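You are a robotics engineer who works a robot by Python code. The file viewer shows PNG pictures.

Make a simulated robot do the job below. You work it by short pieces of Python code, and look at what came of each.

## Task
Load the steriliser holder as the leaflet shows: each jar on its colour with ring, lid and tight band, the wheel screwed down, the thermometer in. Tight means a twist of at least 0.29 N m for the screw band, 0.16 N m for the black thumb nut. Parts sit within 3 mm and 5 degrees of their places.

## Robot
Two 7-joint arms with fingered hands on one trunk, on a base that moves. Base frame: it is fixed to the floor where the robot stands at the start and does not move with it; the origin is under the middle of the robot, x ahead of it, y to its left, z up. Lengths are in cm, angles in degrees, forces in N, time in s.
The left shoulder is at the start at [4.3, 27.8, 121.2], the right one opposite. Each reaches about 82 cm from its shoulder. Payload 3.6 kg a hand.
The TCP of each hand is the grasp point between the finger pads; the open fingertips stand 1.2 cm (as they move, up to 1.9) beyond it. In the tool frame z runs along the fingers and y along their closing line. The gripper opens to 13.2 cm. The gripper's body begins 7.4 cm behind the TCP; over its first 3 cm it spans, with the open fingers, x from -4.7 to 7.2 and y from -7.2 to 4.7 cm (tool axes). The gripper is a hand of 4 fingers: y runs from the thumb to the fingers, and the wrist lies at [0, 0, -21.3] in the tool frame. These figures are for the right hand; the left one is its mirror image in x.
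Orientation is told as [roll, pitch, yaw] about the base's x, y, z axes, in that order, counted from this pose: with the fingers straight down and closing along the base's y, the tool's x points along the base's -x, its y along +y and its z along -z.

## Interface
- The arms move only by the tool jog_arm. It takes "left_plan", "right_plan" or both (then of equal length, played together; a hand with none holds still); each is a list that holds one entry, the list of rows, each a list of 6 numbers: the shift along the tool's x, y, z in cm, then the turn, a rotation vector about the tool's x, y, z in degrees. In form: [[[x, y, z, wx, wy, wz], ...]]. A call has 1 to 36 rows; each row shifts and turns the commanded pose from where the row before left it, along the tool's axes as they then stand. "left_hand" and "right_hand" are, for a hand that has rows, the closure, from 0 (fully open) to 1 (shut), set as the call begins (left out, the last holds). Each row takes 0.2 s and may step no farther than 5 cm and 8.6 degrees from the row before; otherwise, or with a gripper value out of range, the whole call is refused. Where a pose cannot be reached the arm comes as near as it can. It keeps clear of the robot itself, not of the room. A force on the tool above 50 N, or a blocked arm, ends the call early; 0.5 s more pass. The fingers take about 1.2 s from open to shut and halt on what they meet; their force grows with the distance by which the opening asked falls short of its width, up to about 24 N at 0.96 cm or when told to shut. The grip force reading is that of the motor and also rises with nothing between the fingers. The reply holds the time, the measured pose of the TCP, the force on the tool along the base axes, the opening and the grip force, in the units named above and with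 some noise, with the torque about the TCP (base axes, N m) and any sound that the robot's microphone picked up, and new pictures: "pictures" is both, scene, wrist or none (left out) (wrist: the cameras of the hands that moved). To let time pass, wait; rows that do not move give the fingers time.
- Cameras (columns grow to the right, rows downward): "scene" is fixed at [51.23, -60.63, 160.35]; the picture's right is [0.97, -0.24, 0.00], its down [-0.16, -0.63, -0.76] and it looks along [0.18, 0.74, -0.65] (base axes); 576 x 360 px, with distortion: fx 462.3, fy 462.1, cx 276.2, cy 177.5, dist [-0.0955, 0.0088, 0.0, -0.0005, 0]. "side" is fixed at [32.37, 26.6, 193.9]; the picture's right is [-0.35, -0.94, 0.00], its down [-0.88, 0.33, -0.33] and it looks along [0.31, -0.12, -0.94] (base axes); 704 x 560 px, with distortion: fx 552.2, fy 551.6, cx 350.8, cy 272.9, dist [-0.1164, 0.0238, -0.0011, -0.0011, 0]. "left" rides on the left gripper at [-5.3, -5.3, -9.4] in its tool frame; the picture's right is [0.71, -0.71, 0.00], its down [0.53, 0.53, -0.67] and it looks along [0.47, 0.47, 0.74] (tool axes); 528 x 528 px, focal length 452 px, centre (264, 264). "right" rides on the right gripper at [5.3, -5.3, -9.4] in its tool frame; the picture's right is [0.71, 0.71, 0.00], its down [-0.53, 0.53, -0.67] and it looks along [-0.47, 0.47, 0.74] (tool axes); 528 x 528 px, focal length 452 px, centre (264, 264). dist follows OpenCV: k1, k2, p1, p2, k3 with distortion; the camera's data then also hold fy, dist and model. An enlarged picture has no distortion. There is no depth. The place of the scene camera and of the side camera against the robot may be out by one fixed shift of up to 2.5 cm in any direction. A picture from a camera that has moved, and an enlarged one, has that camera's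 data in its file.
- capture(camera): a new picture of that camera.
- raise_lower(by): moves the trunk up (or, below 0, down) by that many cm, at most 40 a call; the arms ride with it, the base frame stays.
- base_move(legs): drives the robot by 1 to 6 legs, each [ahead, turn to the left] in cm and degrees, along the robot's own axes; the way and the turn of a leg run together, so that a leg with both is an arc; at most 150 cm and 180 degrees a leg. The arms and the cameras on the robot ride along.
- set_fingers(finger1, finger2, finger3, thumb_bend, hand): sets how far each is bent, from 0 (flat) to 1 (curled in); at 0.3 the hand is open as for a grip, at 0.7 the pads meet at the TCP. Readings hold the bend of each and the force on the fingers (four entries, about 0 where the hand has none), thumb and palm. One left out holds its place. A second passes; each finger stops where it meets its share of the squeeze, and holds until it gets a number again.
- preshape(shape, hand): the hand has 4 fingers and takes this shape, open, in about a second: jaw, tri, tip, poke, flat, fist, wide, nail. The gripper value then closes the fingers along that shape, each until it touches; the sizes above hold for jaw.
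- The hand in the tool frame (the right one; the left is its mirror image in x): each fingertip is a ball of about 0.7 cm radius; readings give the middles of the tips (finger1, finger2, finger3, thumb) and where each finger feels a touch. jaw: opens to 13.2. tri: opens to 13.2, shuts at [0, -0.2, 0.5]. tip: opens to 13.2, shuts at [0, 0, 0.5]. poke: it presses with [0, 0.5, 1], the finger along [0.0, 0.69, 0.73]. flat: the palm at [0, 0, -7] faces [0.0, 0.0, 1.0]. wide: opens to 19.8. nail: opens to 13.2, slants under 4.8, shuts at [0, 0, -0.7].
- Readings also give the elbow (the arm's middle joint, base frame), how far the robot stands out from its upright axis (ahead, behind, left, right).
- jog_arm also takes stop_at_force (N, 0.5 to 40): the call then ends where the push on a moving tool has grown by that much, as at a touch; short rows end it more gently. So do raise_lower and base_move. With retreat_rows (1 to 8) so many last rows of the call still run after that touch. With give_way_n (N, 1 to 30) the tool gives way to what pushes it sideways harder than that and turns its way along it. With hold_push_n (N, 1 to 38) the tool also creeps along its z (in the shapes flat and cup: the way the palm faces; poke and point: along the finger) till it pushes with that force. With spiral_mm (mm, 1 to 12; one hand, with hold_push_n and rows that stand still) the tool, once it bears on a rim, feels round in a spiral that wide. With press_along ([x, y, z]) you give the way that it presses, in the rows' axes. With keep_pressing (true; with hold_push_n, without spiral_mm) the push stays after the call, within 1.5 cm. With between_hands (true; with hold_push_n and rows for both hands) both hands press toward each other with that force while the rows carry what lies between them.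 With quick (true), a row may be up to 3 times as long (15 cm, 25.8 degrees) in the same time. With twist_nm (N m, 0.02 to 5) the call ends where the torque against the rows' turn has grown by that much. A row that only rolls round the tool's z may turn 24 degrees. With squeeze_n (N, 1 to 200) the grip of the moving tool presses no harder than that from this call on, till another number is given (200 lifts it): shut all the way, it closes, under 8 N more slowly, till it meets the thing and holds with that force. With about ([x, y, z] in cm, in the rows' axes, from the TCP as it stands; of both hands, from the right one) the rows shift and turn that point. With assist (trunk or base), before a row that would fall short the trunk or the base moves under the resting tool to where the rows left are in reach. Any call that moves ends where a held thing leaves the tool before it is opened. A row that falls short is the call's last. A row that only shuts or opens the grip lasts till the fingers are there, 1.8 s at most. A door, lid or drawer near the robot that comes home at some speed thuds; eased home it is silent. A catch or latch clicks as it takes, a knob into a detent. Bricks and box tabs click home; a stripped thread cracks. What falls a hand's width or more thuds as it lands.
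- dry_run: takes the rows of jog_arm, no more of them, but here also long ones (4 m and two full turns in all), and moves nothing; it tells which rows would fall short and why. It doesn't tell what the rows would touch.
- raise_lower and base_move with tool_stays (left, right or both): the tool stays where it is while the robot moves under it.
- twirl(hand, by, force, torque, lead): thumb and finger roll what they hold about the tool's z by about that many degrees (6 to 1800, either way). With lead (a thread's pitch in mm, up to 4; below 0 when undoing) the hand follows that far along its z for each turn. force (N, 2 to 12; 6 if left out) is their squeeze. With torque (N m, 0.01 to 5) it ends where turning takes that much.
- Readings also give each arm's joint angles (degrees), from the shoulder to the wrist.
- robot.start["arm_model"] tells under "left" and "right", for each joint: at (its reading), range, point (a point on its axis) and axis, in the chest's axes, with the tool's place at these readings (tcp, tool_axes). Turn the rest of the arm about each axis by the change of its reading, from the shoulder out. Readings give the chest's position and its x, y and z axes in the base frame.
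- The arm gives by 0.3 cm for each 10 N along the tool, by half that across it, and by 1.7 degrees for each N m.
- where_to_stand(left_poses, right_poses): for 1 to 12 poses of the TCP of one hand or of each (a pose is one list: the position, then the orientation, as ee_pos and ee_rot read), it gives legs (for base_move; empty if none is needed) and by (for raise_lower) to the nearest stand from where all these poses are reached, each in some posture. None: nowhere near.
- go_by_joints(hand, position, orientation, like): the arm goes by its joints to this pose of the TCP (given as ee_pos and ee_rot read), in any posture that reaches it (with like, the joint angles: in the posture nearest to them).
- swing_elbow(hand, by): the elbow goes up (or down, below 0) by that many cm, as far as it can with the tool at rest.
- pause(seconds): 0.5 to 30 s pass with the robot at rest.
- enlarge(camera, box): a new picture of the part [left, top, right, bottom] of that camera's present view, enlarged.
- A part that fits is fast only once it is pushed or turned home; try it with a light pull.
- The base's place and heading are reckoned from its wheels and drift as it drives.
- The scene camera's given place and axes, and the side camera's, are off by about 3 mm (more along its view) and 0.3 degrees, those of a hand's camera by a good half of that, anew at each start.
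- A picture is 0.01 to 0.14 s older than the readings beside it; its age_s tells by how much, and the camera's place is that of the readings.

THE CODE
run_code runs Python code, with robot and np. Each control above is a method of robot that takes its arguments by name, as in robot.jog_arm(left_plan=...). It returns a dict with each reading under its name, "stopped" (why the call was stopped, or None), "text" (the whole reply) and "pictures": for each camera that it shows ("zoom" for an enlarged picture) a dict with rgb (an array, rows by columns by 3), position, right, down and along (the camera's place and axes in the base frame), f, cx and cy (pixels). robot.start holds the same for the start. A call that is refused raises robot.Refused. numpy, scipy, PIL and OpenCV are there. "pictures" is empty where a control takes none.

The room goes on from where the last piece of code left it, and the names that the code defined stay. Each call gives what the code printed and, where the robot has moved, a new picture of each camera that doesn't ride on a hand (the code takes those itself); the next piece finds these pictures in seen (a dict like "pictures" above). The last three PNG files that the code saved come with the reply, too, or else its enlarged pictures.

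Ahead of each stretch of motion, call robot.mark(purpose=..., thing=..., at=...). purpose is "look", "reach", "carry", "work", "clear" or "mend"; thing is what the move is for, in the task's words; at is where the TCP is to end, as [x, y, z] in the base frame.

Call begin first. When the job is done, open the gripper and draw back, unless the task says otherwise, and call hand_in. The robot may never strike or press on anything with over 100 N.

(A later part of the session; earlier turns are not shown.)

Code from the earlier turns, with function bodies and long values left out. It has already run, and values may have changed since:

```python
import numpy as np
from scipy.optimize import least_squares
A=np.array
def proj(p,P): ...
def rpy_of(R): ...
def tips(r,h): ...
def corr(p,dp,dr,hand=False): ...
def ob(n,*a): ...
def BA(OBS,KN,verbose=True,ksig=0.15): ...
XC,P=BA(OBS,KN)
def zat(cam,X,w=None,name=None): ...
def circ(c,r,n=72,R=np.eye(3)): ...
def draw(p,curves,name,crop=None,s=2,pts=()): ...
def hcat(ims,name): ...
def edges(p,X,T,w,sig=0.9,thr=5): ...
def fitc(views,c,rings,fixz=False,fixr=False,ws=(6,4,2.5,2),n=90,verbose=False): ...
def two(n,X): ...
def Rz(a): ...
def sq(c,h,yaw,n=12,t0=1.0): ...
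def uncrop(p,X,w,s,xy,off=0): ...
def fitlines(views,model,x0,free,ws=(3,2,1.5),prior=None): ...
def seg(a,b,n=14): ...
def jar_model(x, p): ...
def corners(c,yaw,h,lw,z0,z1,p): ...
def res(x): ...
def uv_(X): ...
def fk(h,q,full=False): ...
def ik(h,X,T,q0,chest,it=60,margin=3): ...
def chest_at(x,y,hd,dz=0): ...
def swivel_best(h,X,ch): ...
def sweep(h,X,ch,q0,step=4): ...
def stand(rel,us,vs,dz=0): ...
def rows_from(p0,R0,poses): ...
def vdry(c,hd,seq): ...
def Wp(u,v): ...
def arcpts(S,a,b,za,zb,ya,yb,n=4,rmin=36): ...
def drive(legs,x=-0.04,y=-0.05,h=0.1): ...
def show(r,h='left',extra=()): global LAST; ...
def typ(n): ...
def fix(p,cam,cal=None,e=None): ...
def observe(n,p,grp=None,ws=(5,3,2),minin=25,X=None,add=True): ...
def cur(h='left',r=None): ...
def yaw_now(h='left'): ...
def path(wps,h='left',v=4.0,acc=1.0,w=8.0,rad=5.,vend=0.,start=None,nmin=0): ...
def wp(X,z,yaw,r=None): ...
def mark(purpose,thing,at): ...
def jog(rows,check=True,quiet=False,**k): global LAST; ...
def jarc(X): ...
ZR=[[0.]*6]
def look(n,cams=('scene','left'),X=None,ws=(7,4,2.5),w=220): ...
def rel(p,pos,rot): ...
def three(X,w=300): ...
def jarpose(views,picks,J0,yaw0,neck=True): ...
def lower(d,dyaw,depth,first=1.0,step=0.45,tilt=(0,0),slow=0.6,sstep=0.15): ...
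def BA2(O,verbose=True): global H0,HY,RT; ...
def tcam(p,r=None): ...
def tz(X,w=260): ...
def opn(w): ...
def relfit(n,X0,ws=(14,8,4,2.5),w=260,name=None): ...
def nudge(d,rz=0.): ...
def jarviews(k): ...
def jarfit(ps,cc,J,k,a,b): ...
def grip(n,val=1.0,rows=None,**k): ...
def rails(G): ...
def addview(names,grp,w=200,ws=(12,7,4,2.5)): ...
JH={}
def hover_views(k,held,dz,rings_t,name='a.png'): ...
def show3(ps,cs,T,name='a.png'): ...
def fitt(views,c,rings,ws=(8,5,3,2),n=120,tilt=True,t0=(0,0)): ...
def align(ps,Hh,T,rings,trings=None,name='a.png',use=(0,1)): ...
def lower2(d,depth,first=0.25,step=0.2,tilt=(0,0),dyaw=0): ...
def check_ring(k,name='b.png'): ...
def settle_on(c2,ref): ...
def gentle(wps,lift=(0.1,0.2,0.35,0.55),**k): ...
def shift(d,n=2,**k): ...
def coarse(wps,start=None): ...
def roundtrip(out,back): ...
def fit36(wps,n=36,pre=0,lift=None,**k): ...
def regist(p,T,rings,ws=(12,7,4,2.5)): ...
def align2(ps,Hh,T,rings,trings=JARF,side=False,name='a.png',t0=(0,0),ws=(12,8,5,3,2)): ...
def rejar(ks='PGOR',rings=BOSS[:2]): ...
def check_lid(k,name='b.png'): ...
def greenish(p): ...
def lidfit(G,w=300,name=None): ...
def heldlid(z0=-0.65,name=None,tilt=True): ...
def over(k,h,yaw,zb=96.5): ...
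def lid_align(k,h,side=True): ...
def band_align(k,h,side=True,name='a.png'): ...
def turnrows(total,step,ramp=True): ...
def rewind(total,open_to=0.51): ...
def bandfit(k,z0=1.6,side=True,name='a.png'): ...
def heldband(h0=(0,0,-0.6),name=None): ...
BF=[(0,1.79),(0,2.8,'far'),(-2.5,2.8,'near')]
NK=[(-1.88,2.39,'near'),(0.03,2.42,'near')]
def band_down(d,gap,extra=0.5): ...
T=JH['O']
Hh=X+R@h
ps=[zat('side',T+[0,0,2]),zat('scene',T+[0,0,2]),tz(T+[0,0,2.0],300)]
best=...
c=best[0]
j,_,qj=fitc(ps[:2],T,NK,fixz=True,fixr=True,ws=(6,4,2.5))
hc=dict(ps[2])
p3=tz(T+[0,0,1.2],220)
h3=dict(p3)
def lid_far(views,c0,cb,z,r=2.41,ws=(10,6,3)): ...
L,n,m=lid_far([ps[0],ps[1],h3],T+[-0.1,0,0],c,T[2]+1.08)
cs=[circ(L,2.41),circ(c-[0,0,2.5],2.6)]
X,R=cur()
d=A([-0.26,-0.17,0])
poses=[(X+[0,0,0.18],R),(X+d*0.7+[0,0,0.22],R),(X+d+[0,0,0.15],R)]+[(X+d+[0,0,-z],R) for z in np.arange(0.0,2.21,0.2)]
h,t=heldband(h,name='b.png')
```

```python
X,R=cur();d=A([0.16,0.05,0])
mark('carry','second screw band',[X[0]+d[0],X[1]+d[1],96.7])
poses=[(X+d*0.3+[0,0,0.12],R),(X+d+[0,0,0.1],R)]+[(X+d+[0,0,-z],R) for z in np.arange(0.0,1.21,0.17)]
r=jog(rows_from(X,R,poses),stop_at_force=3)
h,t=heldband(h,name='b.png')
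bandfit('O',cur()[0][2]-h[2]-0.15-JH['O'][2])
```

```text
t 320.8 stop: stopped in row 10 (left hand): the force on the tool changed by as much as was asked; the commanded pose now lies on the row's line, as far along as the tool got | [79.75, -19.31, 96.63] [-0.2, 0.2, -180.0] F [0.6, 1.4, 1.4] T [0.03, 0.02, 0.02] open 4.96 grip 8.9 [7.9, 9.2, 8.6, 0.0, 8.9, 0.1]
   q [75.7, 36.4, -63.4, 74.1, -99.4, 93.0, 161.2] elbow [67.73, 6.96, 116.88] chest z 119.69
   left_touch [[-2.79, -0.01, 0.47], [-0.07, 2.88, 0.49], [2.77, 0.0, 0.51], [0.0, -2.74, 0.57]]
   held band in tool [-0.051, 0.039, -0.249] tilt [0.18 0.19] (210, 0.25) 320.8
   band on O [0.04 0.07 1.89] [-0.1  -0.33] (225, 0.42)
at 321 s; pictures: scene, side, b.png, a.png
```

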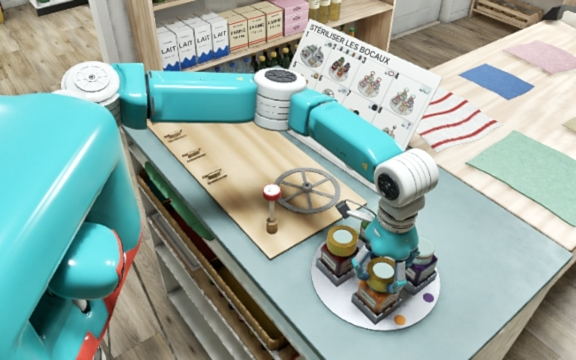

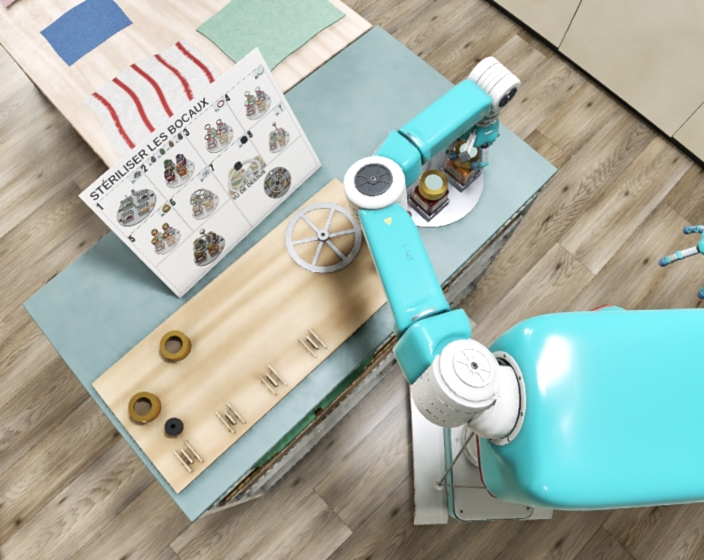

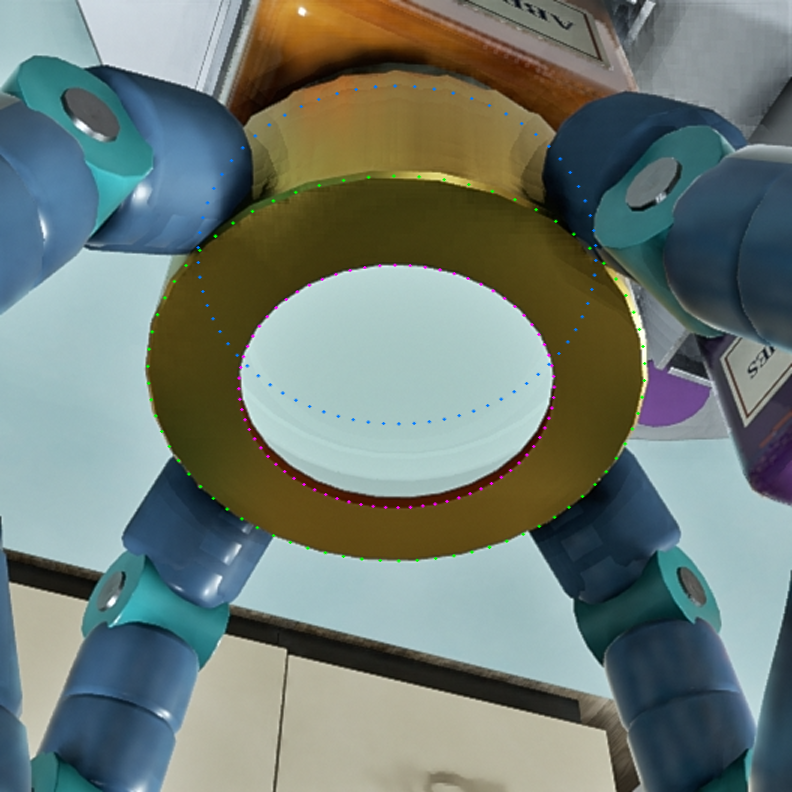

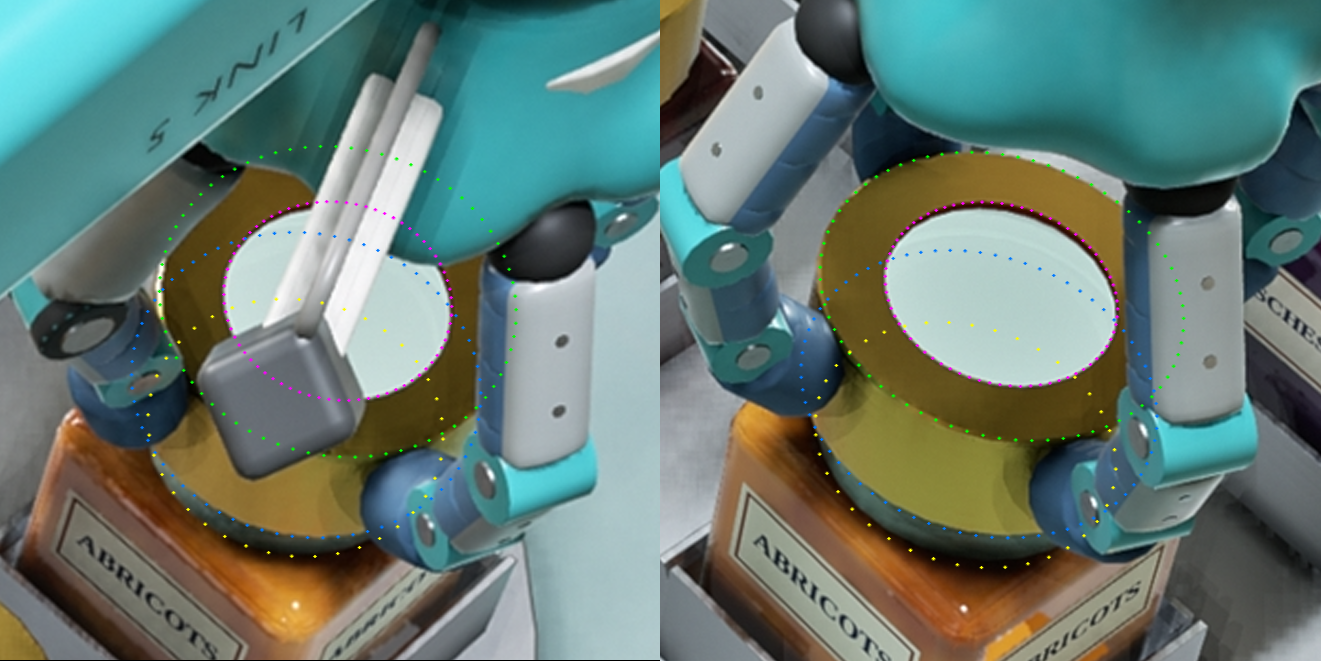

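```python
X,R=cur()
mark('work','second screw band',[X[0],X[1],96.1])
r=jog(turnrows(325,18),hold_push_n=4,twist_nm=0.2)
assert r['stopped'] is None
h,t=heldband(h)
z=bandfit('O',1.55)
```

```text
t 325.3 stop: None | [79.84, -19.38, 96.2] [-0.2, 0.1, -145.3] F [1.4, -1.4, 3.4] T [-0.03, 0.02, 0.05] open 5.02 grip 9.1 [7.9, 9.4, 8.6, 0.0, 7.5, 0.0]
   q [80.5, 38.5, -73.0, 74.2, -92.3, 86.7, -163.5] elbow [67.71, 7.02, 119.76] chest z 119.69
   left_touch [[-2.79, -0.01, 0.5], [0.06, 2.93, 0.41], [2.66, 0.07, 0.54], [-0.03, -2.57, 0.51]]
   held band in tool [-0.08, 0.033, -0.278] tilt [-0.04  0.41] (217, 0.25) 325.3
   band on O [0.04 0.09 1.55] [ 0.12 -0.46] (221, 0.49)
at 325 s; pictures: scene, side, a.png
```

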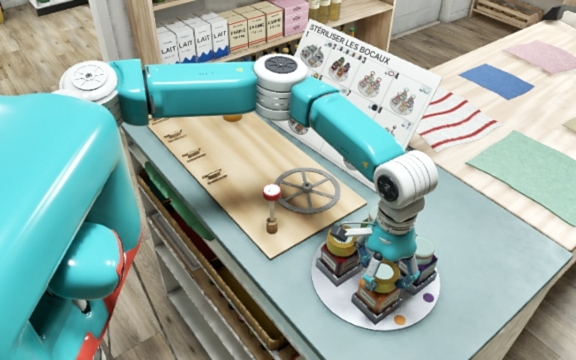

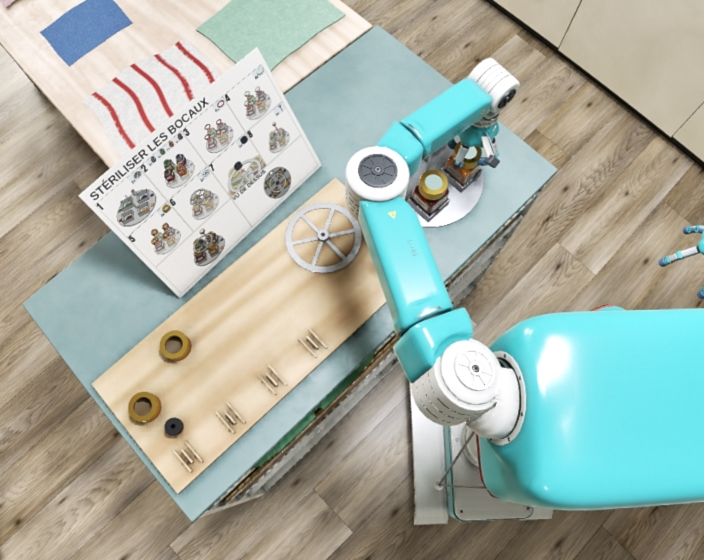

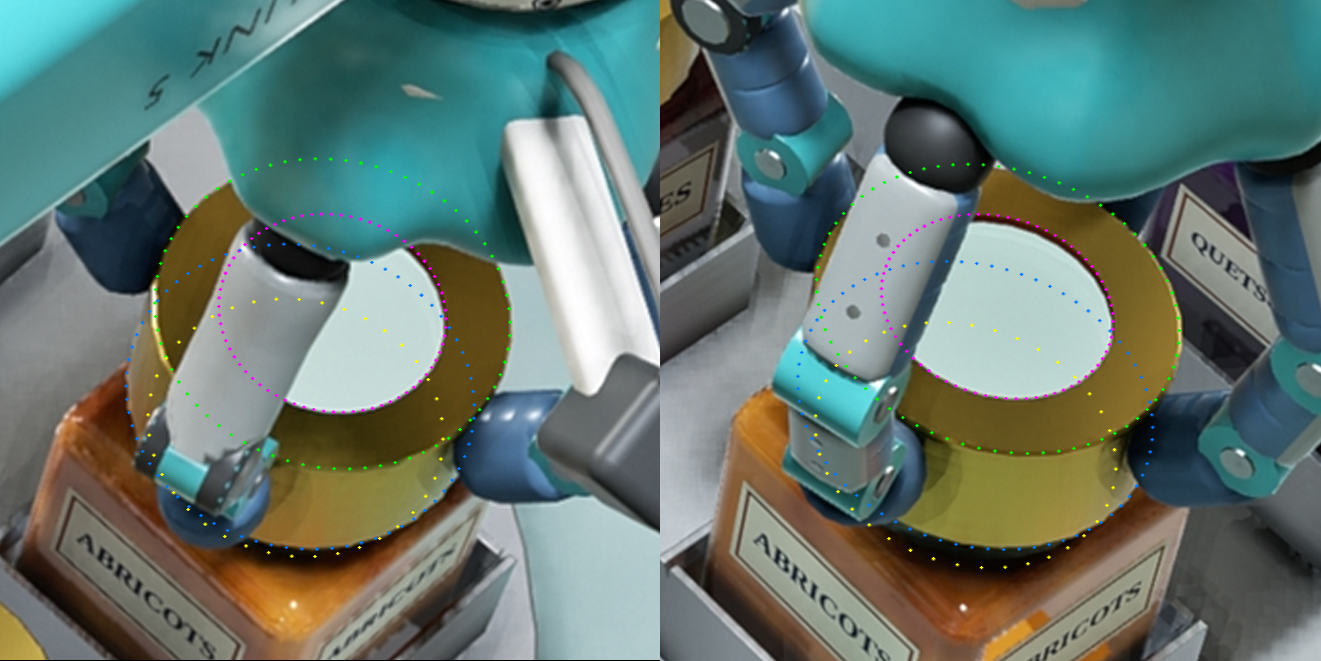

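```python
def rewind(total,open_to=0.51,dz=0.):
    n=int(np.ceil((total-24)/23.9));s=(total-24)/n
    return jog([[0,0,0,0,0,0],[0,0,float(dz),0,0,-8]]+[[0,0,0,0,0,-float(s)]]*n+[[0,0,0,0,0,-16]],left_hand=open_to)
def stroke2(total=215):
    rs=[6,12,18,18,18,18,14,10,7]
    rs+=[5]*int((total-sum(rs))/5)
    return jog([[0,0,0,0,0,a] for a in rs[:36]],hold_push_n=3,twist_nm=0.17)
r=rewind(215,dz=0.25)
r=grip(9,rows=ZR)
r=stroke2()
```

```text
t 328.8 stop: None | [79.92, -19.35, 95.89] [0.0, 0.0, 70.2] F [0.7, 0.1, 1.2] T [0.03, -0.01, -0.01] open 6.46 grip 0.0 [0.0, 0.0, 0.0, 0.0, 0.0, 0.0]
   q [78.4, 37.7, -69.8, 73.8, -95.0, 88.4, 51.7] elbow [67.88, 6.9, 118.34] chest z 119.69
t 330.5 stop: None | [79.9, -19.27, 95.98] [0.0, -0.1, 70.1] F [1.0, -2.1, -0.1] T [-0.06, -0.02, -0.01] open 5.14 grip 9.4 [6.7, 7.1, 7.7, 0.0, 9.3, 0.0]
   q [78.3, 37.9, -69.8, 74.2, -94.9, 88.3, 51.7] elbow [67.87, 7.27, 118.41] chest z 119.69
   left_mean force [0.16, -0.19, 0.17]
   left_touch [[-2.68, -0.04, 0.49], [-0.05, 2.73, 0.56], [2.92, 0.0, 0.51], [-0.01, -2.74, 0.47]]
   right_mean force [0.12, -0.06, -0.09]
   tips [[-3.15, -0.01, 0.52], [-0.05, 3.21, 0.52], [3.34, 0.07, 0.46], [0.03, -3.18, 0.56]] centre [0.09 0.01]
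t 334.0 stop: stopped in row 15 (left hand): the torque grew by the amount asked; the commanded pose is now the measured one | [79.77, -19.45, 95.7] [0.0, -0.4, -75.3] F [0.3, -2.4, 2.4] T [-0.03, 0.02, 0.04] open 5.2 grip 9.2 [8.0, 8.7, 7.4, 0.0, 9.4, 0.1]
   q [79.9, 38.4, -72.9, 74.3, -92.8, 85.8, -93.5] elbow [67.96, 7.15, 119.36] chest z 119.69
   left_touch [[-2.74, 0.07, 0.46], [0.02, 2.78, 0.51], [2.78, -0.06, 0.48], [-0.03, -2.75, 0.51]]
at 334 s; pictures: scene, side
```

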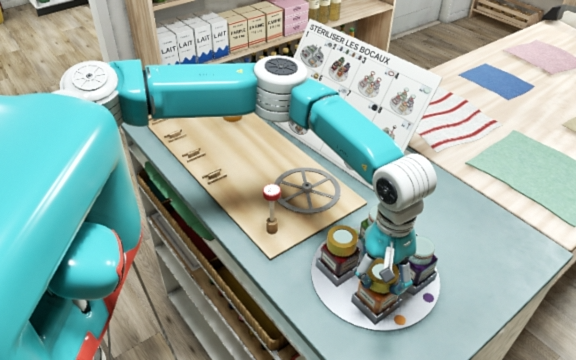

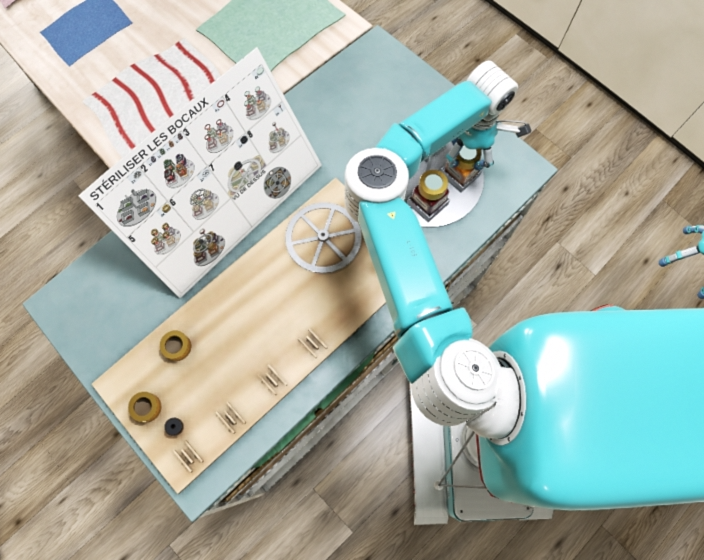

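```python
r=jog([[0,0,0,0,0,1.5]]*4+ZR,twist_nm=0.6)
```

```text
t 335.9 stop: None | [79.79, -19.46, 95.7] [-0.2, -0.4, -80.4] F [0.0, -2.8, 2.4] T [-0.01, 0.04, 0.4] open 5.12 grip 8.7 [7.9, 8.6, 7.4, 0.0, 9.4, 0.0]
   q [79.8, 38.4, -72.9, 74.1, -92.5, 85.7, -98.7] elbow [67.96, 7.15, 119.36] chest z 119.7
   left_touch [[-2.78, 0.03, 0.39], [0.05, 2.69, 0.53], [2.79, 0.02, 0.55], [-0.03, -2.77, 0.58]]
at 336 s; pictures: scene, side
```

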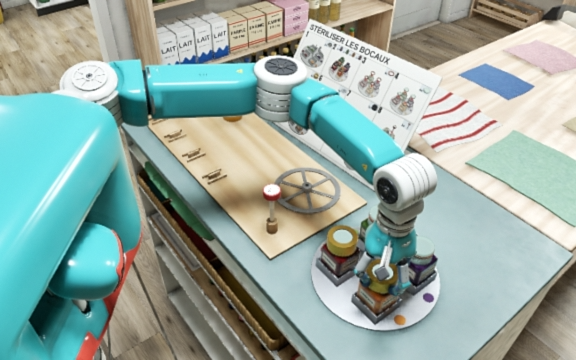

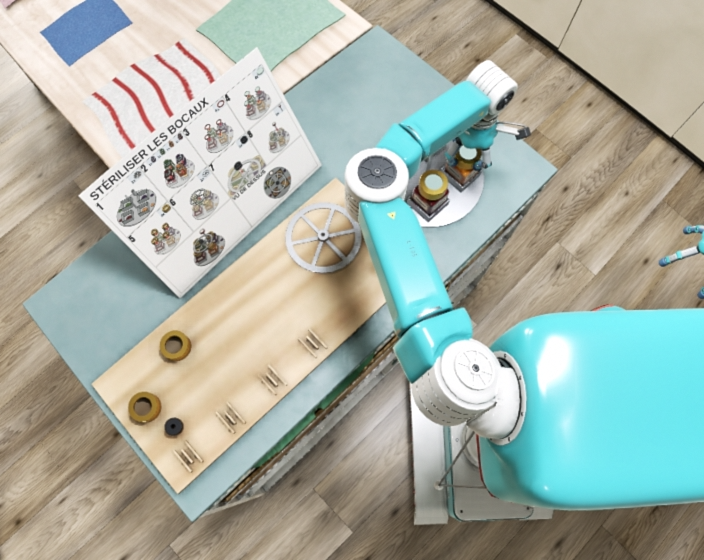

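```python
r=jog([[0,0,0,0,0,1.3]]+ZR,twist_nm=0.4)
assert r['left_wrist_torque'][2]>0.36
X,R=cur();G=P['band3'];y0=yaw_now();print(y0)
yb=120
out=[wp(X,103,y0,3),wp(Wp(71,-22),104,-10,10),wp(Wp(75,5),102,70,10),wp(G,97,yb-12,4),wp(G,91.9,yb)]
Tr=JH['P']
back=[wp(G,88.8,yb,0.5),wp(G,97,yb,4),wp(Wp(75,5),102,140,10),wp(Wp(74,-22),104,170,10),wp(Tr,103.8,203,4),wp(Tr,95.8,203)]
assert roundtrip(out,back)
print(len(path(out,v=4.0,acc=0.8)))
```

```text
t 336.8 stop: None | [79.79, -19.47, 95.69] [0.1, -0.5, -81.7] F [0.0, -2.7, 3.1] T [-0.02, 0.03, 0.43] open 5.12 grip 8.4 [7.9, 8.0, 7.2, 0.0, 9.2, 0.0]
   q [79.8, 38.5, -72.9, 74.4, -92.8, 85.5, -100.0] elbow [67.89, 7.14, 119.25] chest z 119.7
   left_touch [[-2.7, -0.1, 0.51], [0.0, 2.7, 0.48], [2.69, -0.04, 0.53], [-0.02, -2.78, 0.58]]
-81.7
10 8 every row is in reach
34
at 337 s; pictures: scene, side
```

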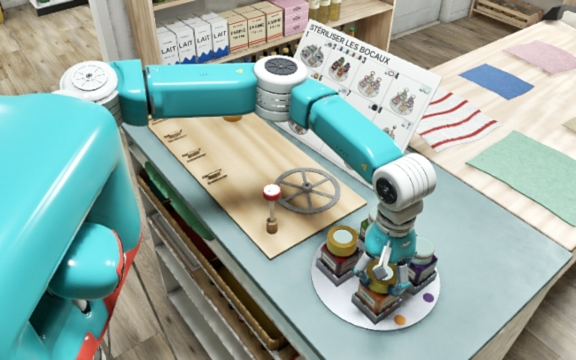

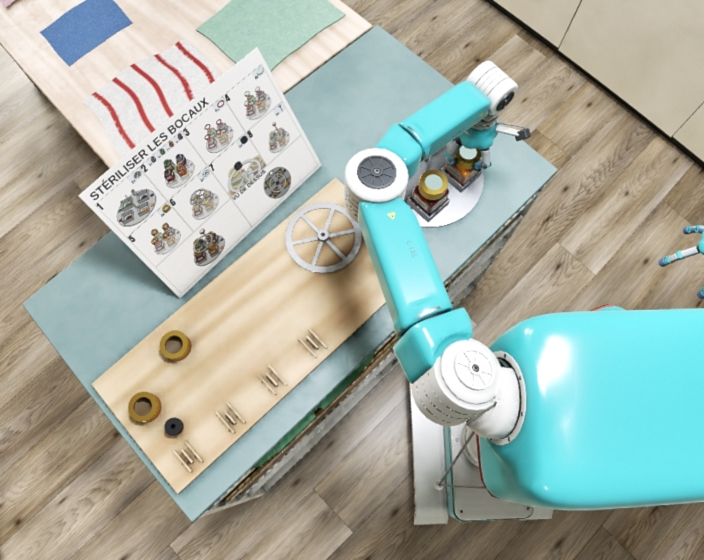

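```python
mark('clear','second screw band',[X[0],X[1],103])
r=jog(ZR+[[0,0,-0.5,0,0,0],[0,0,-1.2,0,0,0]],check=False,left_hand=0.5)
mark('reach','third screw band',[G[0],G[1],88.7])
X,R=cur();out[0]=wp(X,103,yaw_now(),3)
r=jog(fit36(out,lift=(),v=4.0,acc=0.8))
c,c2,p,im=relfit('band',G+[0,0,0.15],w=300,name='b.png')
bandfit('O',1.4)
```

```text
t 338.7 stop: None | [79.83, -19.39, 97.26] [0.2, -0.7, -82.5] F [0.7, -0.3, 0.5] T [-0.02, 0.05, -0.01] open 6.61 grip 0.1 [0.0, 0.1, 0.0, 0.1, 0.0, 0.1]
   q [81.2, 39.2, -72.3, 75.1, -91.8, 87.0, -100.4] elbow [67.97, 7.22, 120.24] chest z 119.7
rows 33 v 4.0 acc 0.8
t 345.7 stop: None | [65.28, 49.09, 92.37] [0.1, -0.6, 120.2] F [0.0, 0.4, -0.2] T [-0.04, 0.01, 0.03] open 6.61 grip 0.0 [0.1, 0.0, 0.0, 0.0, 0.1, 0.1]
   q [46.7, 116.5, -100.6, 80.1, -47.9, 50.0, 6.3] elbow [45.04, 37.26, 130.72] chest z 119.86
   band in tool: z given [-0.03 -0.15  2.96] (122, 0.53)  z free [ 0.   -0.11  3.02] (134, 0.25)  world [65.37 49.21 89.41]
   band on O [ 0.03 -0.02  1.4 ] [-0.14 -0.16] (370, 0.26)
at 346 s; pictures: scene, side, b.png, a.png
```

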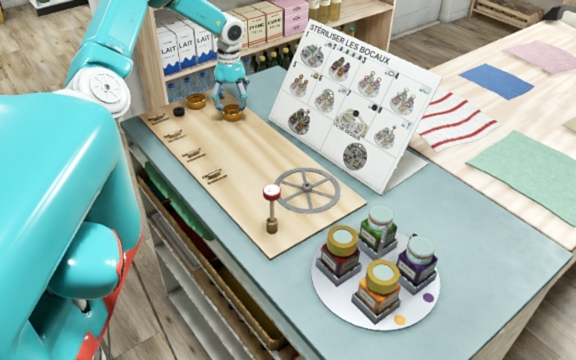

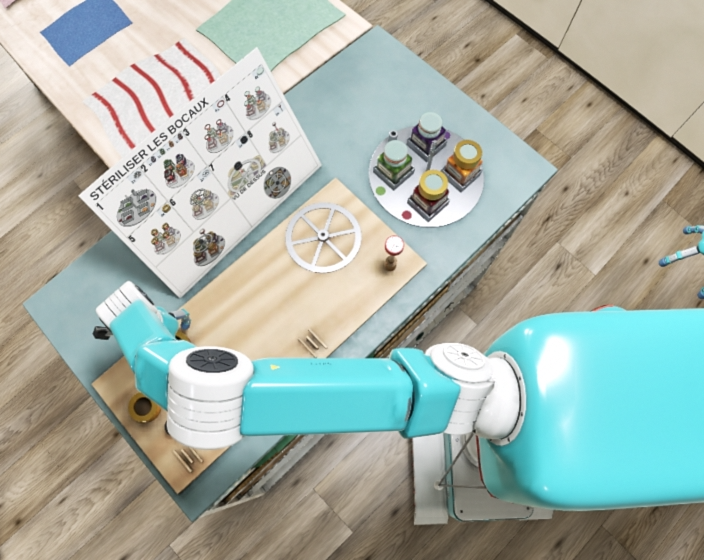

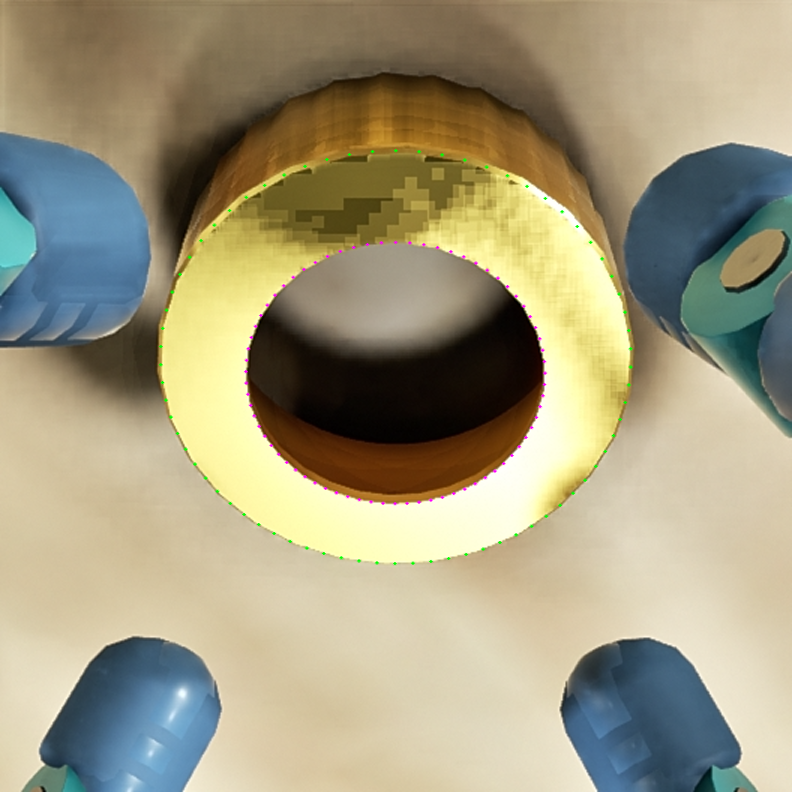

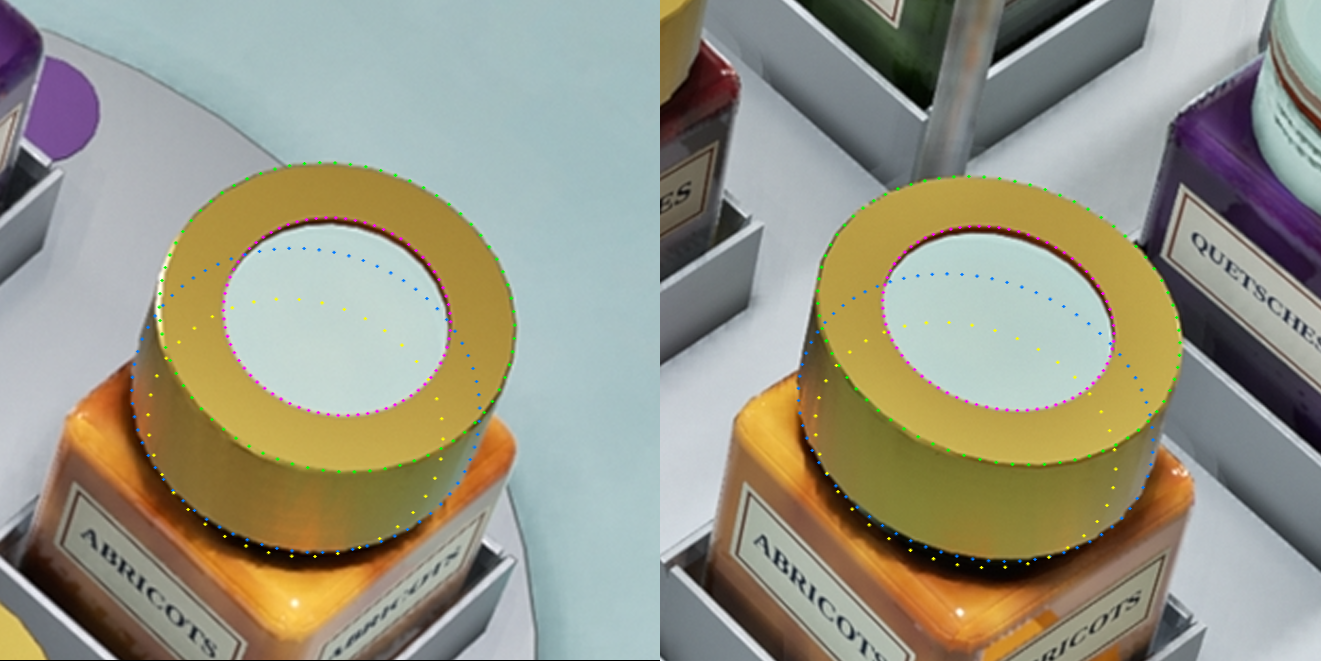

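```python
LC={};ims=[]
for k in 'PG':
    T=JH[k];ps=[zat('side',T),zat('scene',T)]
    j,_,qj=fitc(ps,T,[(-1.88,2.39,'near')],fixz=True,fixr=True,ws=(6,4,2.5))
    L,_,ql=fitc([greenish(p) for p in ps],T+[0,0,1.15],[(0,2.41,'far')],fixz=True,fixr=True,ws=(7,5,3));LC[k]=(j,L)
    print(k,'neck',j-T,qj,'lid',L-T,ql)
    cs=[circ(L,2.41),circ(L-[0,0,0.85],2.44),circ(j-[0,0,1.88],2.39)]
    ims+=[draw(ps[0],cs,None,(T,110),2.2),draw(ps[1],cs,None,(T,128),1.89)]
hcat(ims,'a.png')
def untilt():
    X,R=cur();z=R[:,2];return np.degrees(np.cross(z,[0,0,-1]))[:2]
X,R=cur();d=c2-X-[0,0,0];print(d,untilt())
r=jog(lower(d,0,-d[2]+0.55,first=1.2,step=0.6,slow=0.5,sstep=0.25,tilt=untilt()))
c,c2,p,im=relfit('band',c2,w=340)
X,R=cur();e=R.T@(c2-X);assert np.hypot(*e[:2])<0.3 and abs(e[2]+0.6)<0.3
r=grip(14,rows=ZR*2)
h,t=heldband((-0.04,0.0,e[2]-0.08),name='b.png')
```

```text
P neck [ 0.06 -0.01  0.  ] (58, 0.39) lid [-0.26 -0.06  1.15] (10, 0.99)
G neck [ 0.09 -0.01  0.  ] (49, 0.52) lid [0.02 0.08 1.15] (36, 0.32)
[ 0.08  0.08 -3.02] [-0.47 -0.39]
t 348.0 stop: None | [65.27, 49.15, 88.65] [0.1, 0.2, 120.2] F [0.7, 0.8, 0.5] T [0.02, -0.01, 0.0] open 6.61 grip 0.1 [0.0, 0.0, 0.1, 0.0, 0.1, 0.1]
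   q [44.4, 111.6, -103.6, 77.0, -42.6, 45.2, 2.5] elbow [46.46, 37.35, 128.91] chest z 119.86
   band in tool: z given [-0.04  0.01 -0.7 ] (95, 0.52)  z free [-0.    0.06 -0.64] (123, 0.25)  world [65.24 49.18 89.35]
t 349.4 stop: None | [65.26, 49.16, 88.65] [0.1, 0.2, 120.2] F [-0.7, -0.5, -1.0] T [-0.01, -0.01, -0.04] open 5.04 grip 13.8 [11.3, 12.2, 12.4, 0.0, 12.4, 0.1]
   q [44.4, 111.6, -103.6, 77.0, -42.6, 45.2, 2.5] elbow [46.46, 37.35, 128.91] chest z 119.86
   left_mean force [0.23, -0.01, -0.02]
   left_touch [[-2.84, 0.03, 0.46], [-0.03, 2.79, 0.5], [2.73, -0.07, 0.55], [0.0, -2.69, 0.54]]
   right_mean force [-0.17, -0.04, 0.07]
   tips [[-3.23, -0.02, 0.47], [-0.1, 3.2, 0.53], [3.05, 0.01, 0.53], [0.03, -3.08, 0.47]] centre [-0.09  0.06]
   held band in tool [-0.051, 0.02, -0.742] tilt [-0.05 -0.32] (228, 0.25) 349.4
at 349 s; pictures: scene, side, a.png, b.png
```

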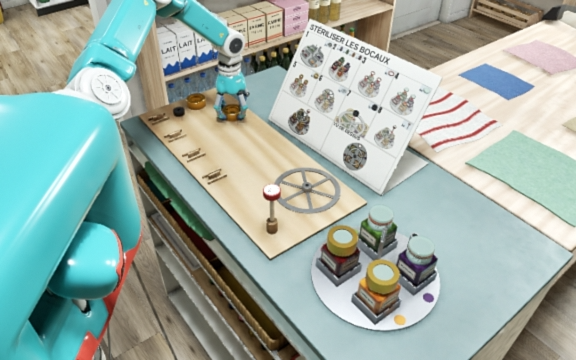

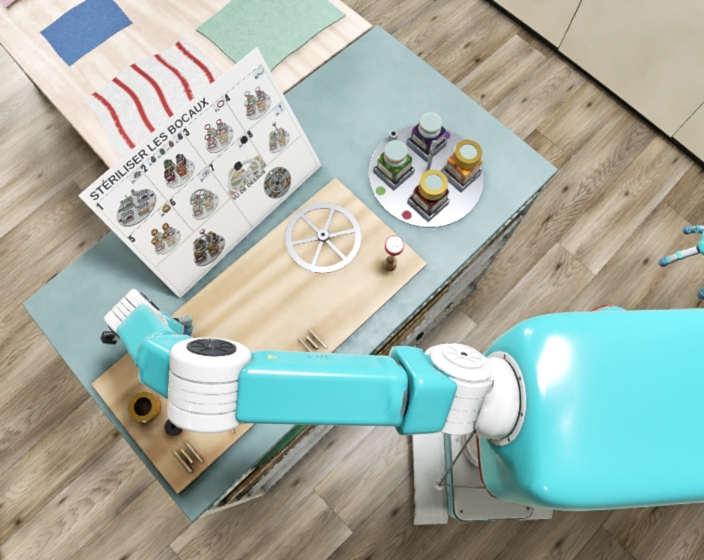

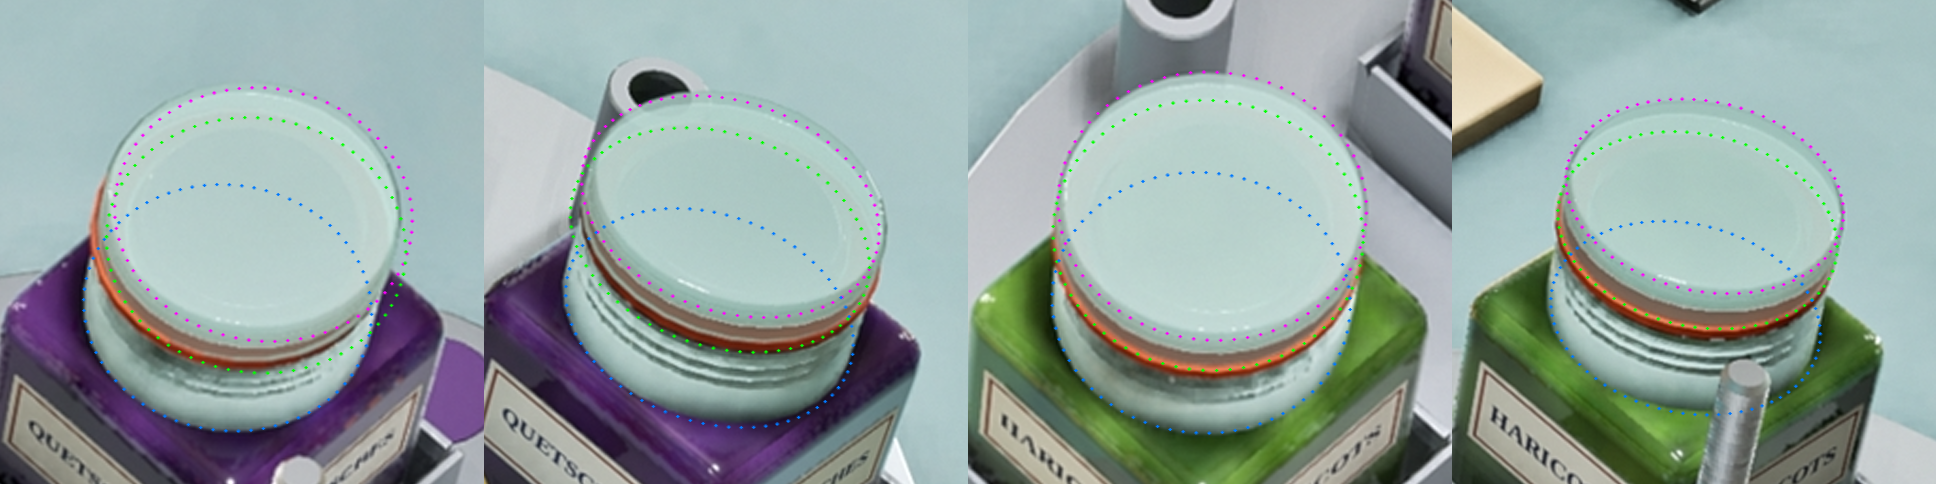

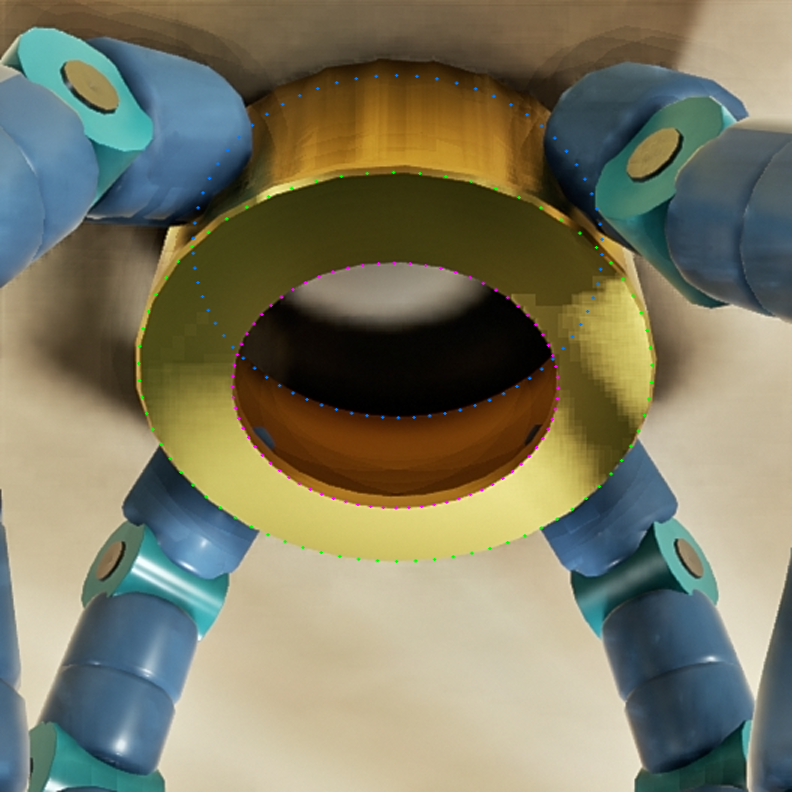

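```python
def orangeish(p):
    q=dict(p);g=p['rgb'].astype(float);v=np.clip((g[...,0]-g[...,2])*1.6,0,255);q['rgb']=np.stack([v]*3,-1).astype(np.uint8);return q
RC={};ims=[]
for k in 'PG':
    T=JH[k];ps=[zat('side',T),zat('scene',T)]
    Rg,_,qr=fitc([orangeish(p) for p in ps],T+[0.05,0.03,0.03],[(0,2.43,'near')],fixz=True,fixr=True,ws=(4,3,2.5))
    L,_,ql=fitc(ps,T+[0.03,0.03,1.15],[(0,2.43,'far')],fixz=True,fixr=True,ws=(3,2.5,2));RC[k]=(Rg,L)
    print(k,'ring',Rg-T,qr,'lid',L-T,ql)
    cs=[circ(L,2.43),circ(Rg,2.43)]
    ims+=[draw(ps[0],cs,None,(T+[0,0,.5],95),3.4),draw(ps[1],cs,None,(T+[0,0,.5],110),2.94)]
hcat(ims[:2],'a.png');hcat(ims[2:],'b.png')
```

```text
P ring [0.05 0.07 0.03] (81, 0.26) lid [-0.07  0.03  1.15] (40, 0.46)
G ring [0.03 0.09 0.03] (80, 0.33) lid [-0.02  0.03  1.15] (57, 0.72)
at 349 s; pictures: a.png, b.png
```

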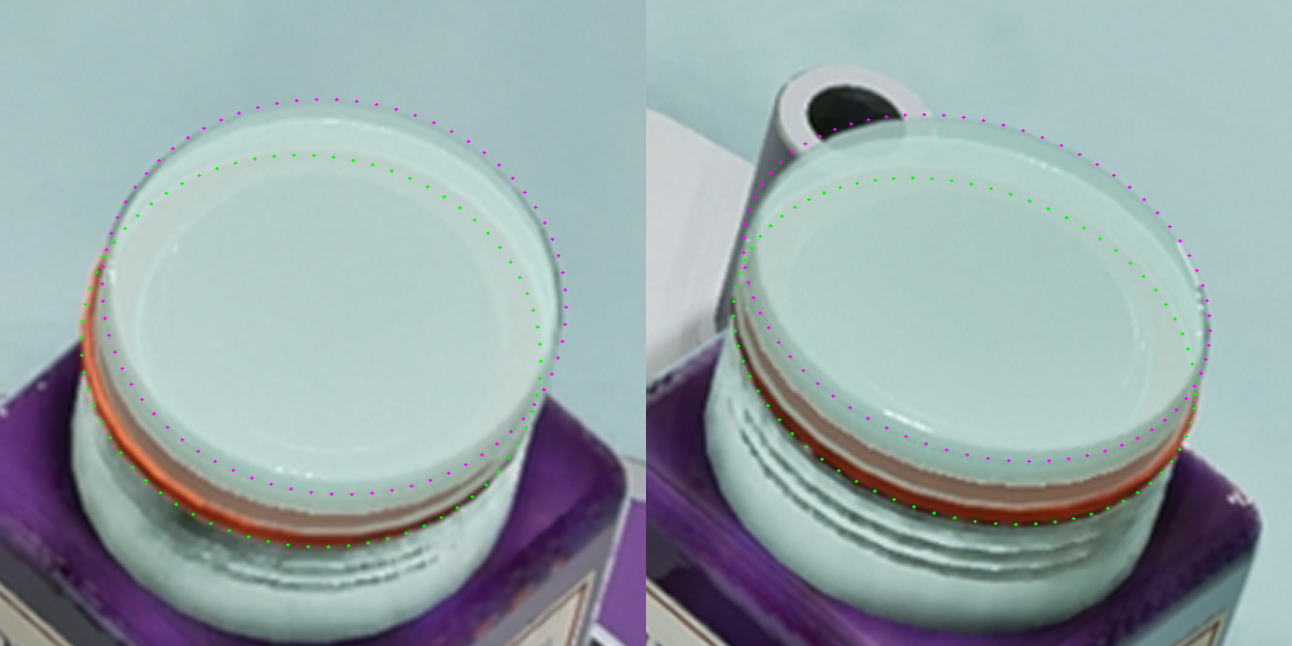

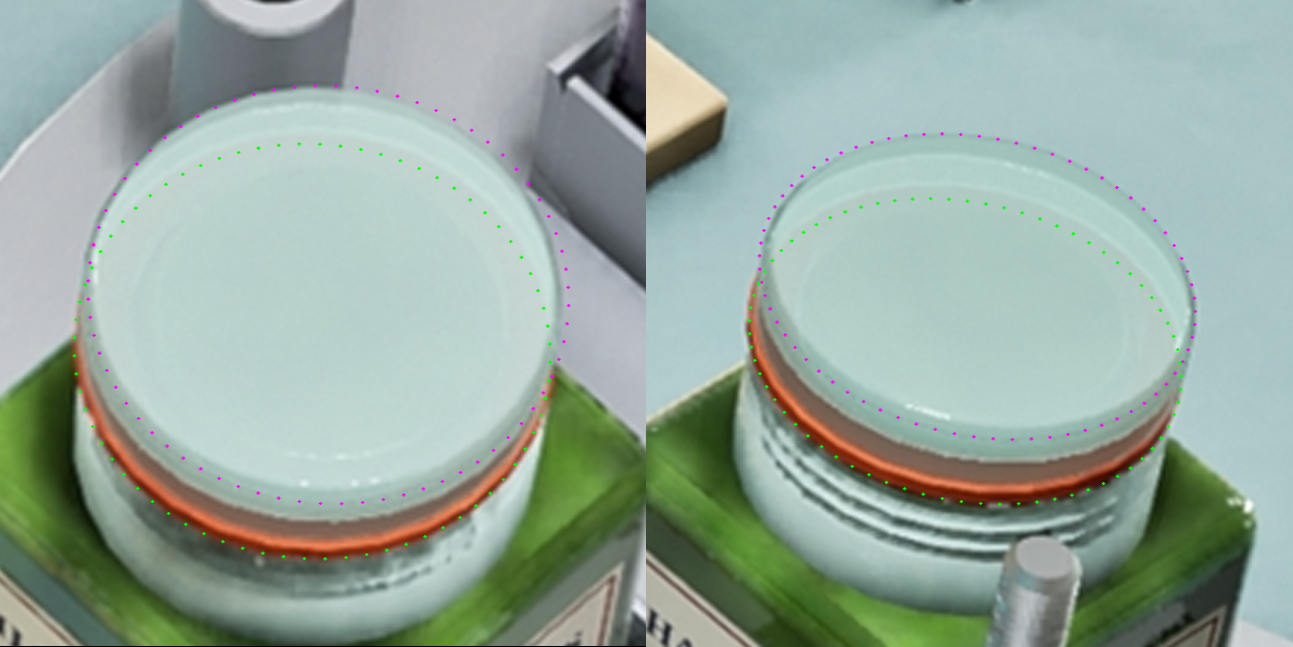

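```python
AIM={'P':A([0.01,0.03,0]),'G':A([0.03,0.07,0])}
X,R=cur();yl=203
T=over('P',h,yl)+AIM['P']
mark('carry','third screw band',[T[0],T[1],96.1])
wps=[wp(X,97,yb,4),wp(Wp(75,5),102,140,10),wp(Wp(74,-22),104,170,10),wp(T,103.8,yl,3),wp(T,99.4,yl)]
r=jog(fit36(wps,lift=(0.3,0.7),v=3.8,acc=0.7),squeeze_n=9)
h,t=heldband(h)
def band_align(k,h,side=True,name='a.png'):
    X,R=cur();T=JH[k];Hh=X+R@h
    ps=[zat('side',T+[0,0,2]),zat('scene',T+[0,0,2]),tz(T+[0,0,2.5],400)]
    NK=[(-1.88,2.39,'near'),(0.03,2.42,'near')];BF=[(0,1.79),(0,2.8,'far'),(-2.5,2.8,'near')]
    res=[]
    for dz in (0,-0.15):
        hc=dict(ps[2]);hc['position']=hc['position']+[0,0,dz]
        hc=regist(hc,T+AIM[k],NK,ws=(8,5,3,2));H1=Hh+hc['position']-ps[2]['position']
        c,t,q=fitt(([ps[0]] if side else [])+[ps[1]],H1,BF,ws=(10,6,4,2.5),tilt=False) if side else (None,None,None)
        c1,_,q1=fitc([ps[1]],H1,BF,fixz=True,fixr=True,ws=(10,6,4,2.5))
        print('   dz',dz,'TCP',T+AIM[k]-Hh,'hand',T+AIM[k]-H1,'scene',T+AIM[k]-c1,q1,'both',None if c is None else T+AIM[k]-c,q)
        res.append((np.linalg.norm(H1-c1),H1,c1,c,hc))
    _,H1,c1,c,hc=min(res,key=lambda x:x[0]);c=(H1+c1)/2 if c is None else c
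    hc=dict(ps[2]);hc['position']=hc['position']+c-Hh
    cs=[circ(c+[0,0,g[0]],g[1]) for g in BF]+[circ(T+AIM[k]-[0,0,1.88],2.39,40),circ(T+AIM[k]+[0,0,.03],2.42,40),circ(T+AIM[k]+[0,0,1.15],2.41,40)]
    hcat([draw(ps[0],cs,None,(T+[0,0,2],150),2.2),draw(ps[1],cs,None,(T+[0,0,2],175),1.89),draw(hc,cs,None,None,1.25)],name)
    print('   ->',T+AIM[k]-c);return T+AIM[k]-c
d=band_align('P',h,side=False)
```

```text
rows 31 v 3.8 acc 0.7
t 356.1 stop: None | [89.32, -15.79, 99.55] [0.1, 0.2, -157.2] F [-0.6, 0.5, -0.7] T [0.0, 0.01, 0.0] open 5.09 grip 8.7 [8.1, 8.4, 8.3, 0.1, 8.4, 0.1]
   q [84.3, 33.2, -69.2, 44.2, -93.0, 90.5, 160.5] elbow [67.56, 3.7, 120.68] chest z 119.47
   left_touch [[-2.72, -0.01, 0.49], [-0.02, 2.73, 0.5], [2.82, 0.05, 0.48], [0.05, -2.76, 0.51]]
   held band in tool [-0.033, -0.017, -0.759] tilt [0.16 0.24] (208, 0.26) 356.1
   registered by [-0.02  0.03  0.  ] (54, 0.61)
   dz 0 TCP [ 0.18  0.23 -5.47] hand [ 0.2   0.19 -5.47] scene [ 0.27  0.45 -5.47] (99, 0.29) both None None
   registered by [0.03 0.02 0.  ] (56, 0.45)
   dz -0.15 TCP [ 0.18  0.23 -5.47] hand [ 0.15  0.21 -5.32] scene [ 0.17  0.33 -5.32] (98, 0.3) both None None
   -> [ 0.16  0.27 -5.32]
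at 356 s; pictures: scene, side, a.png
```

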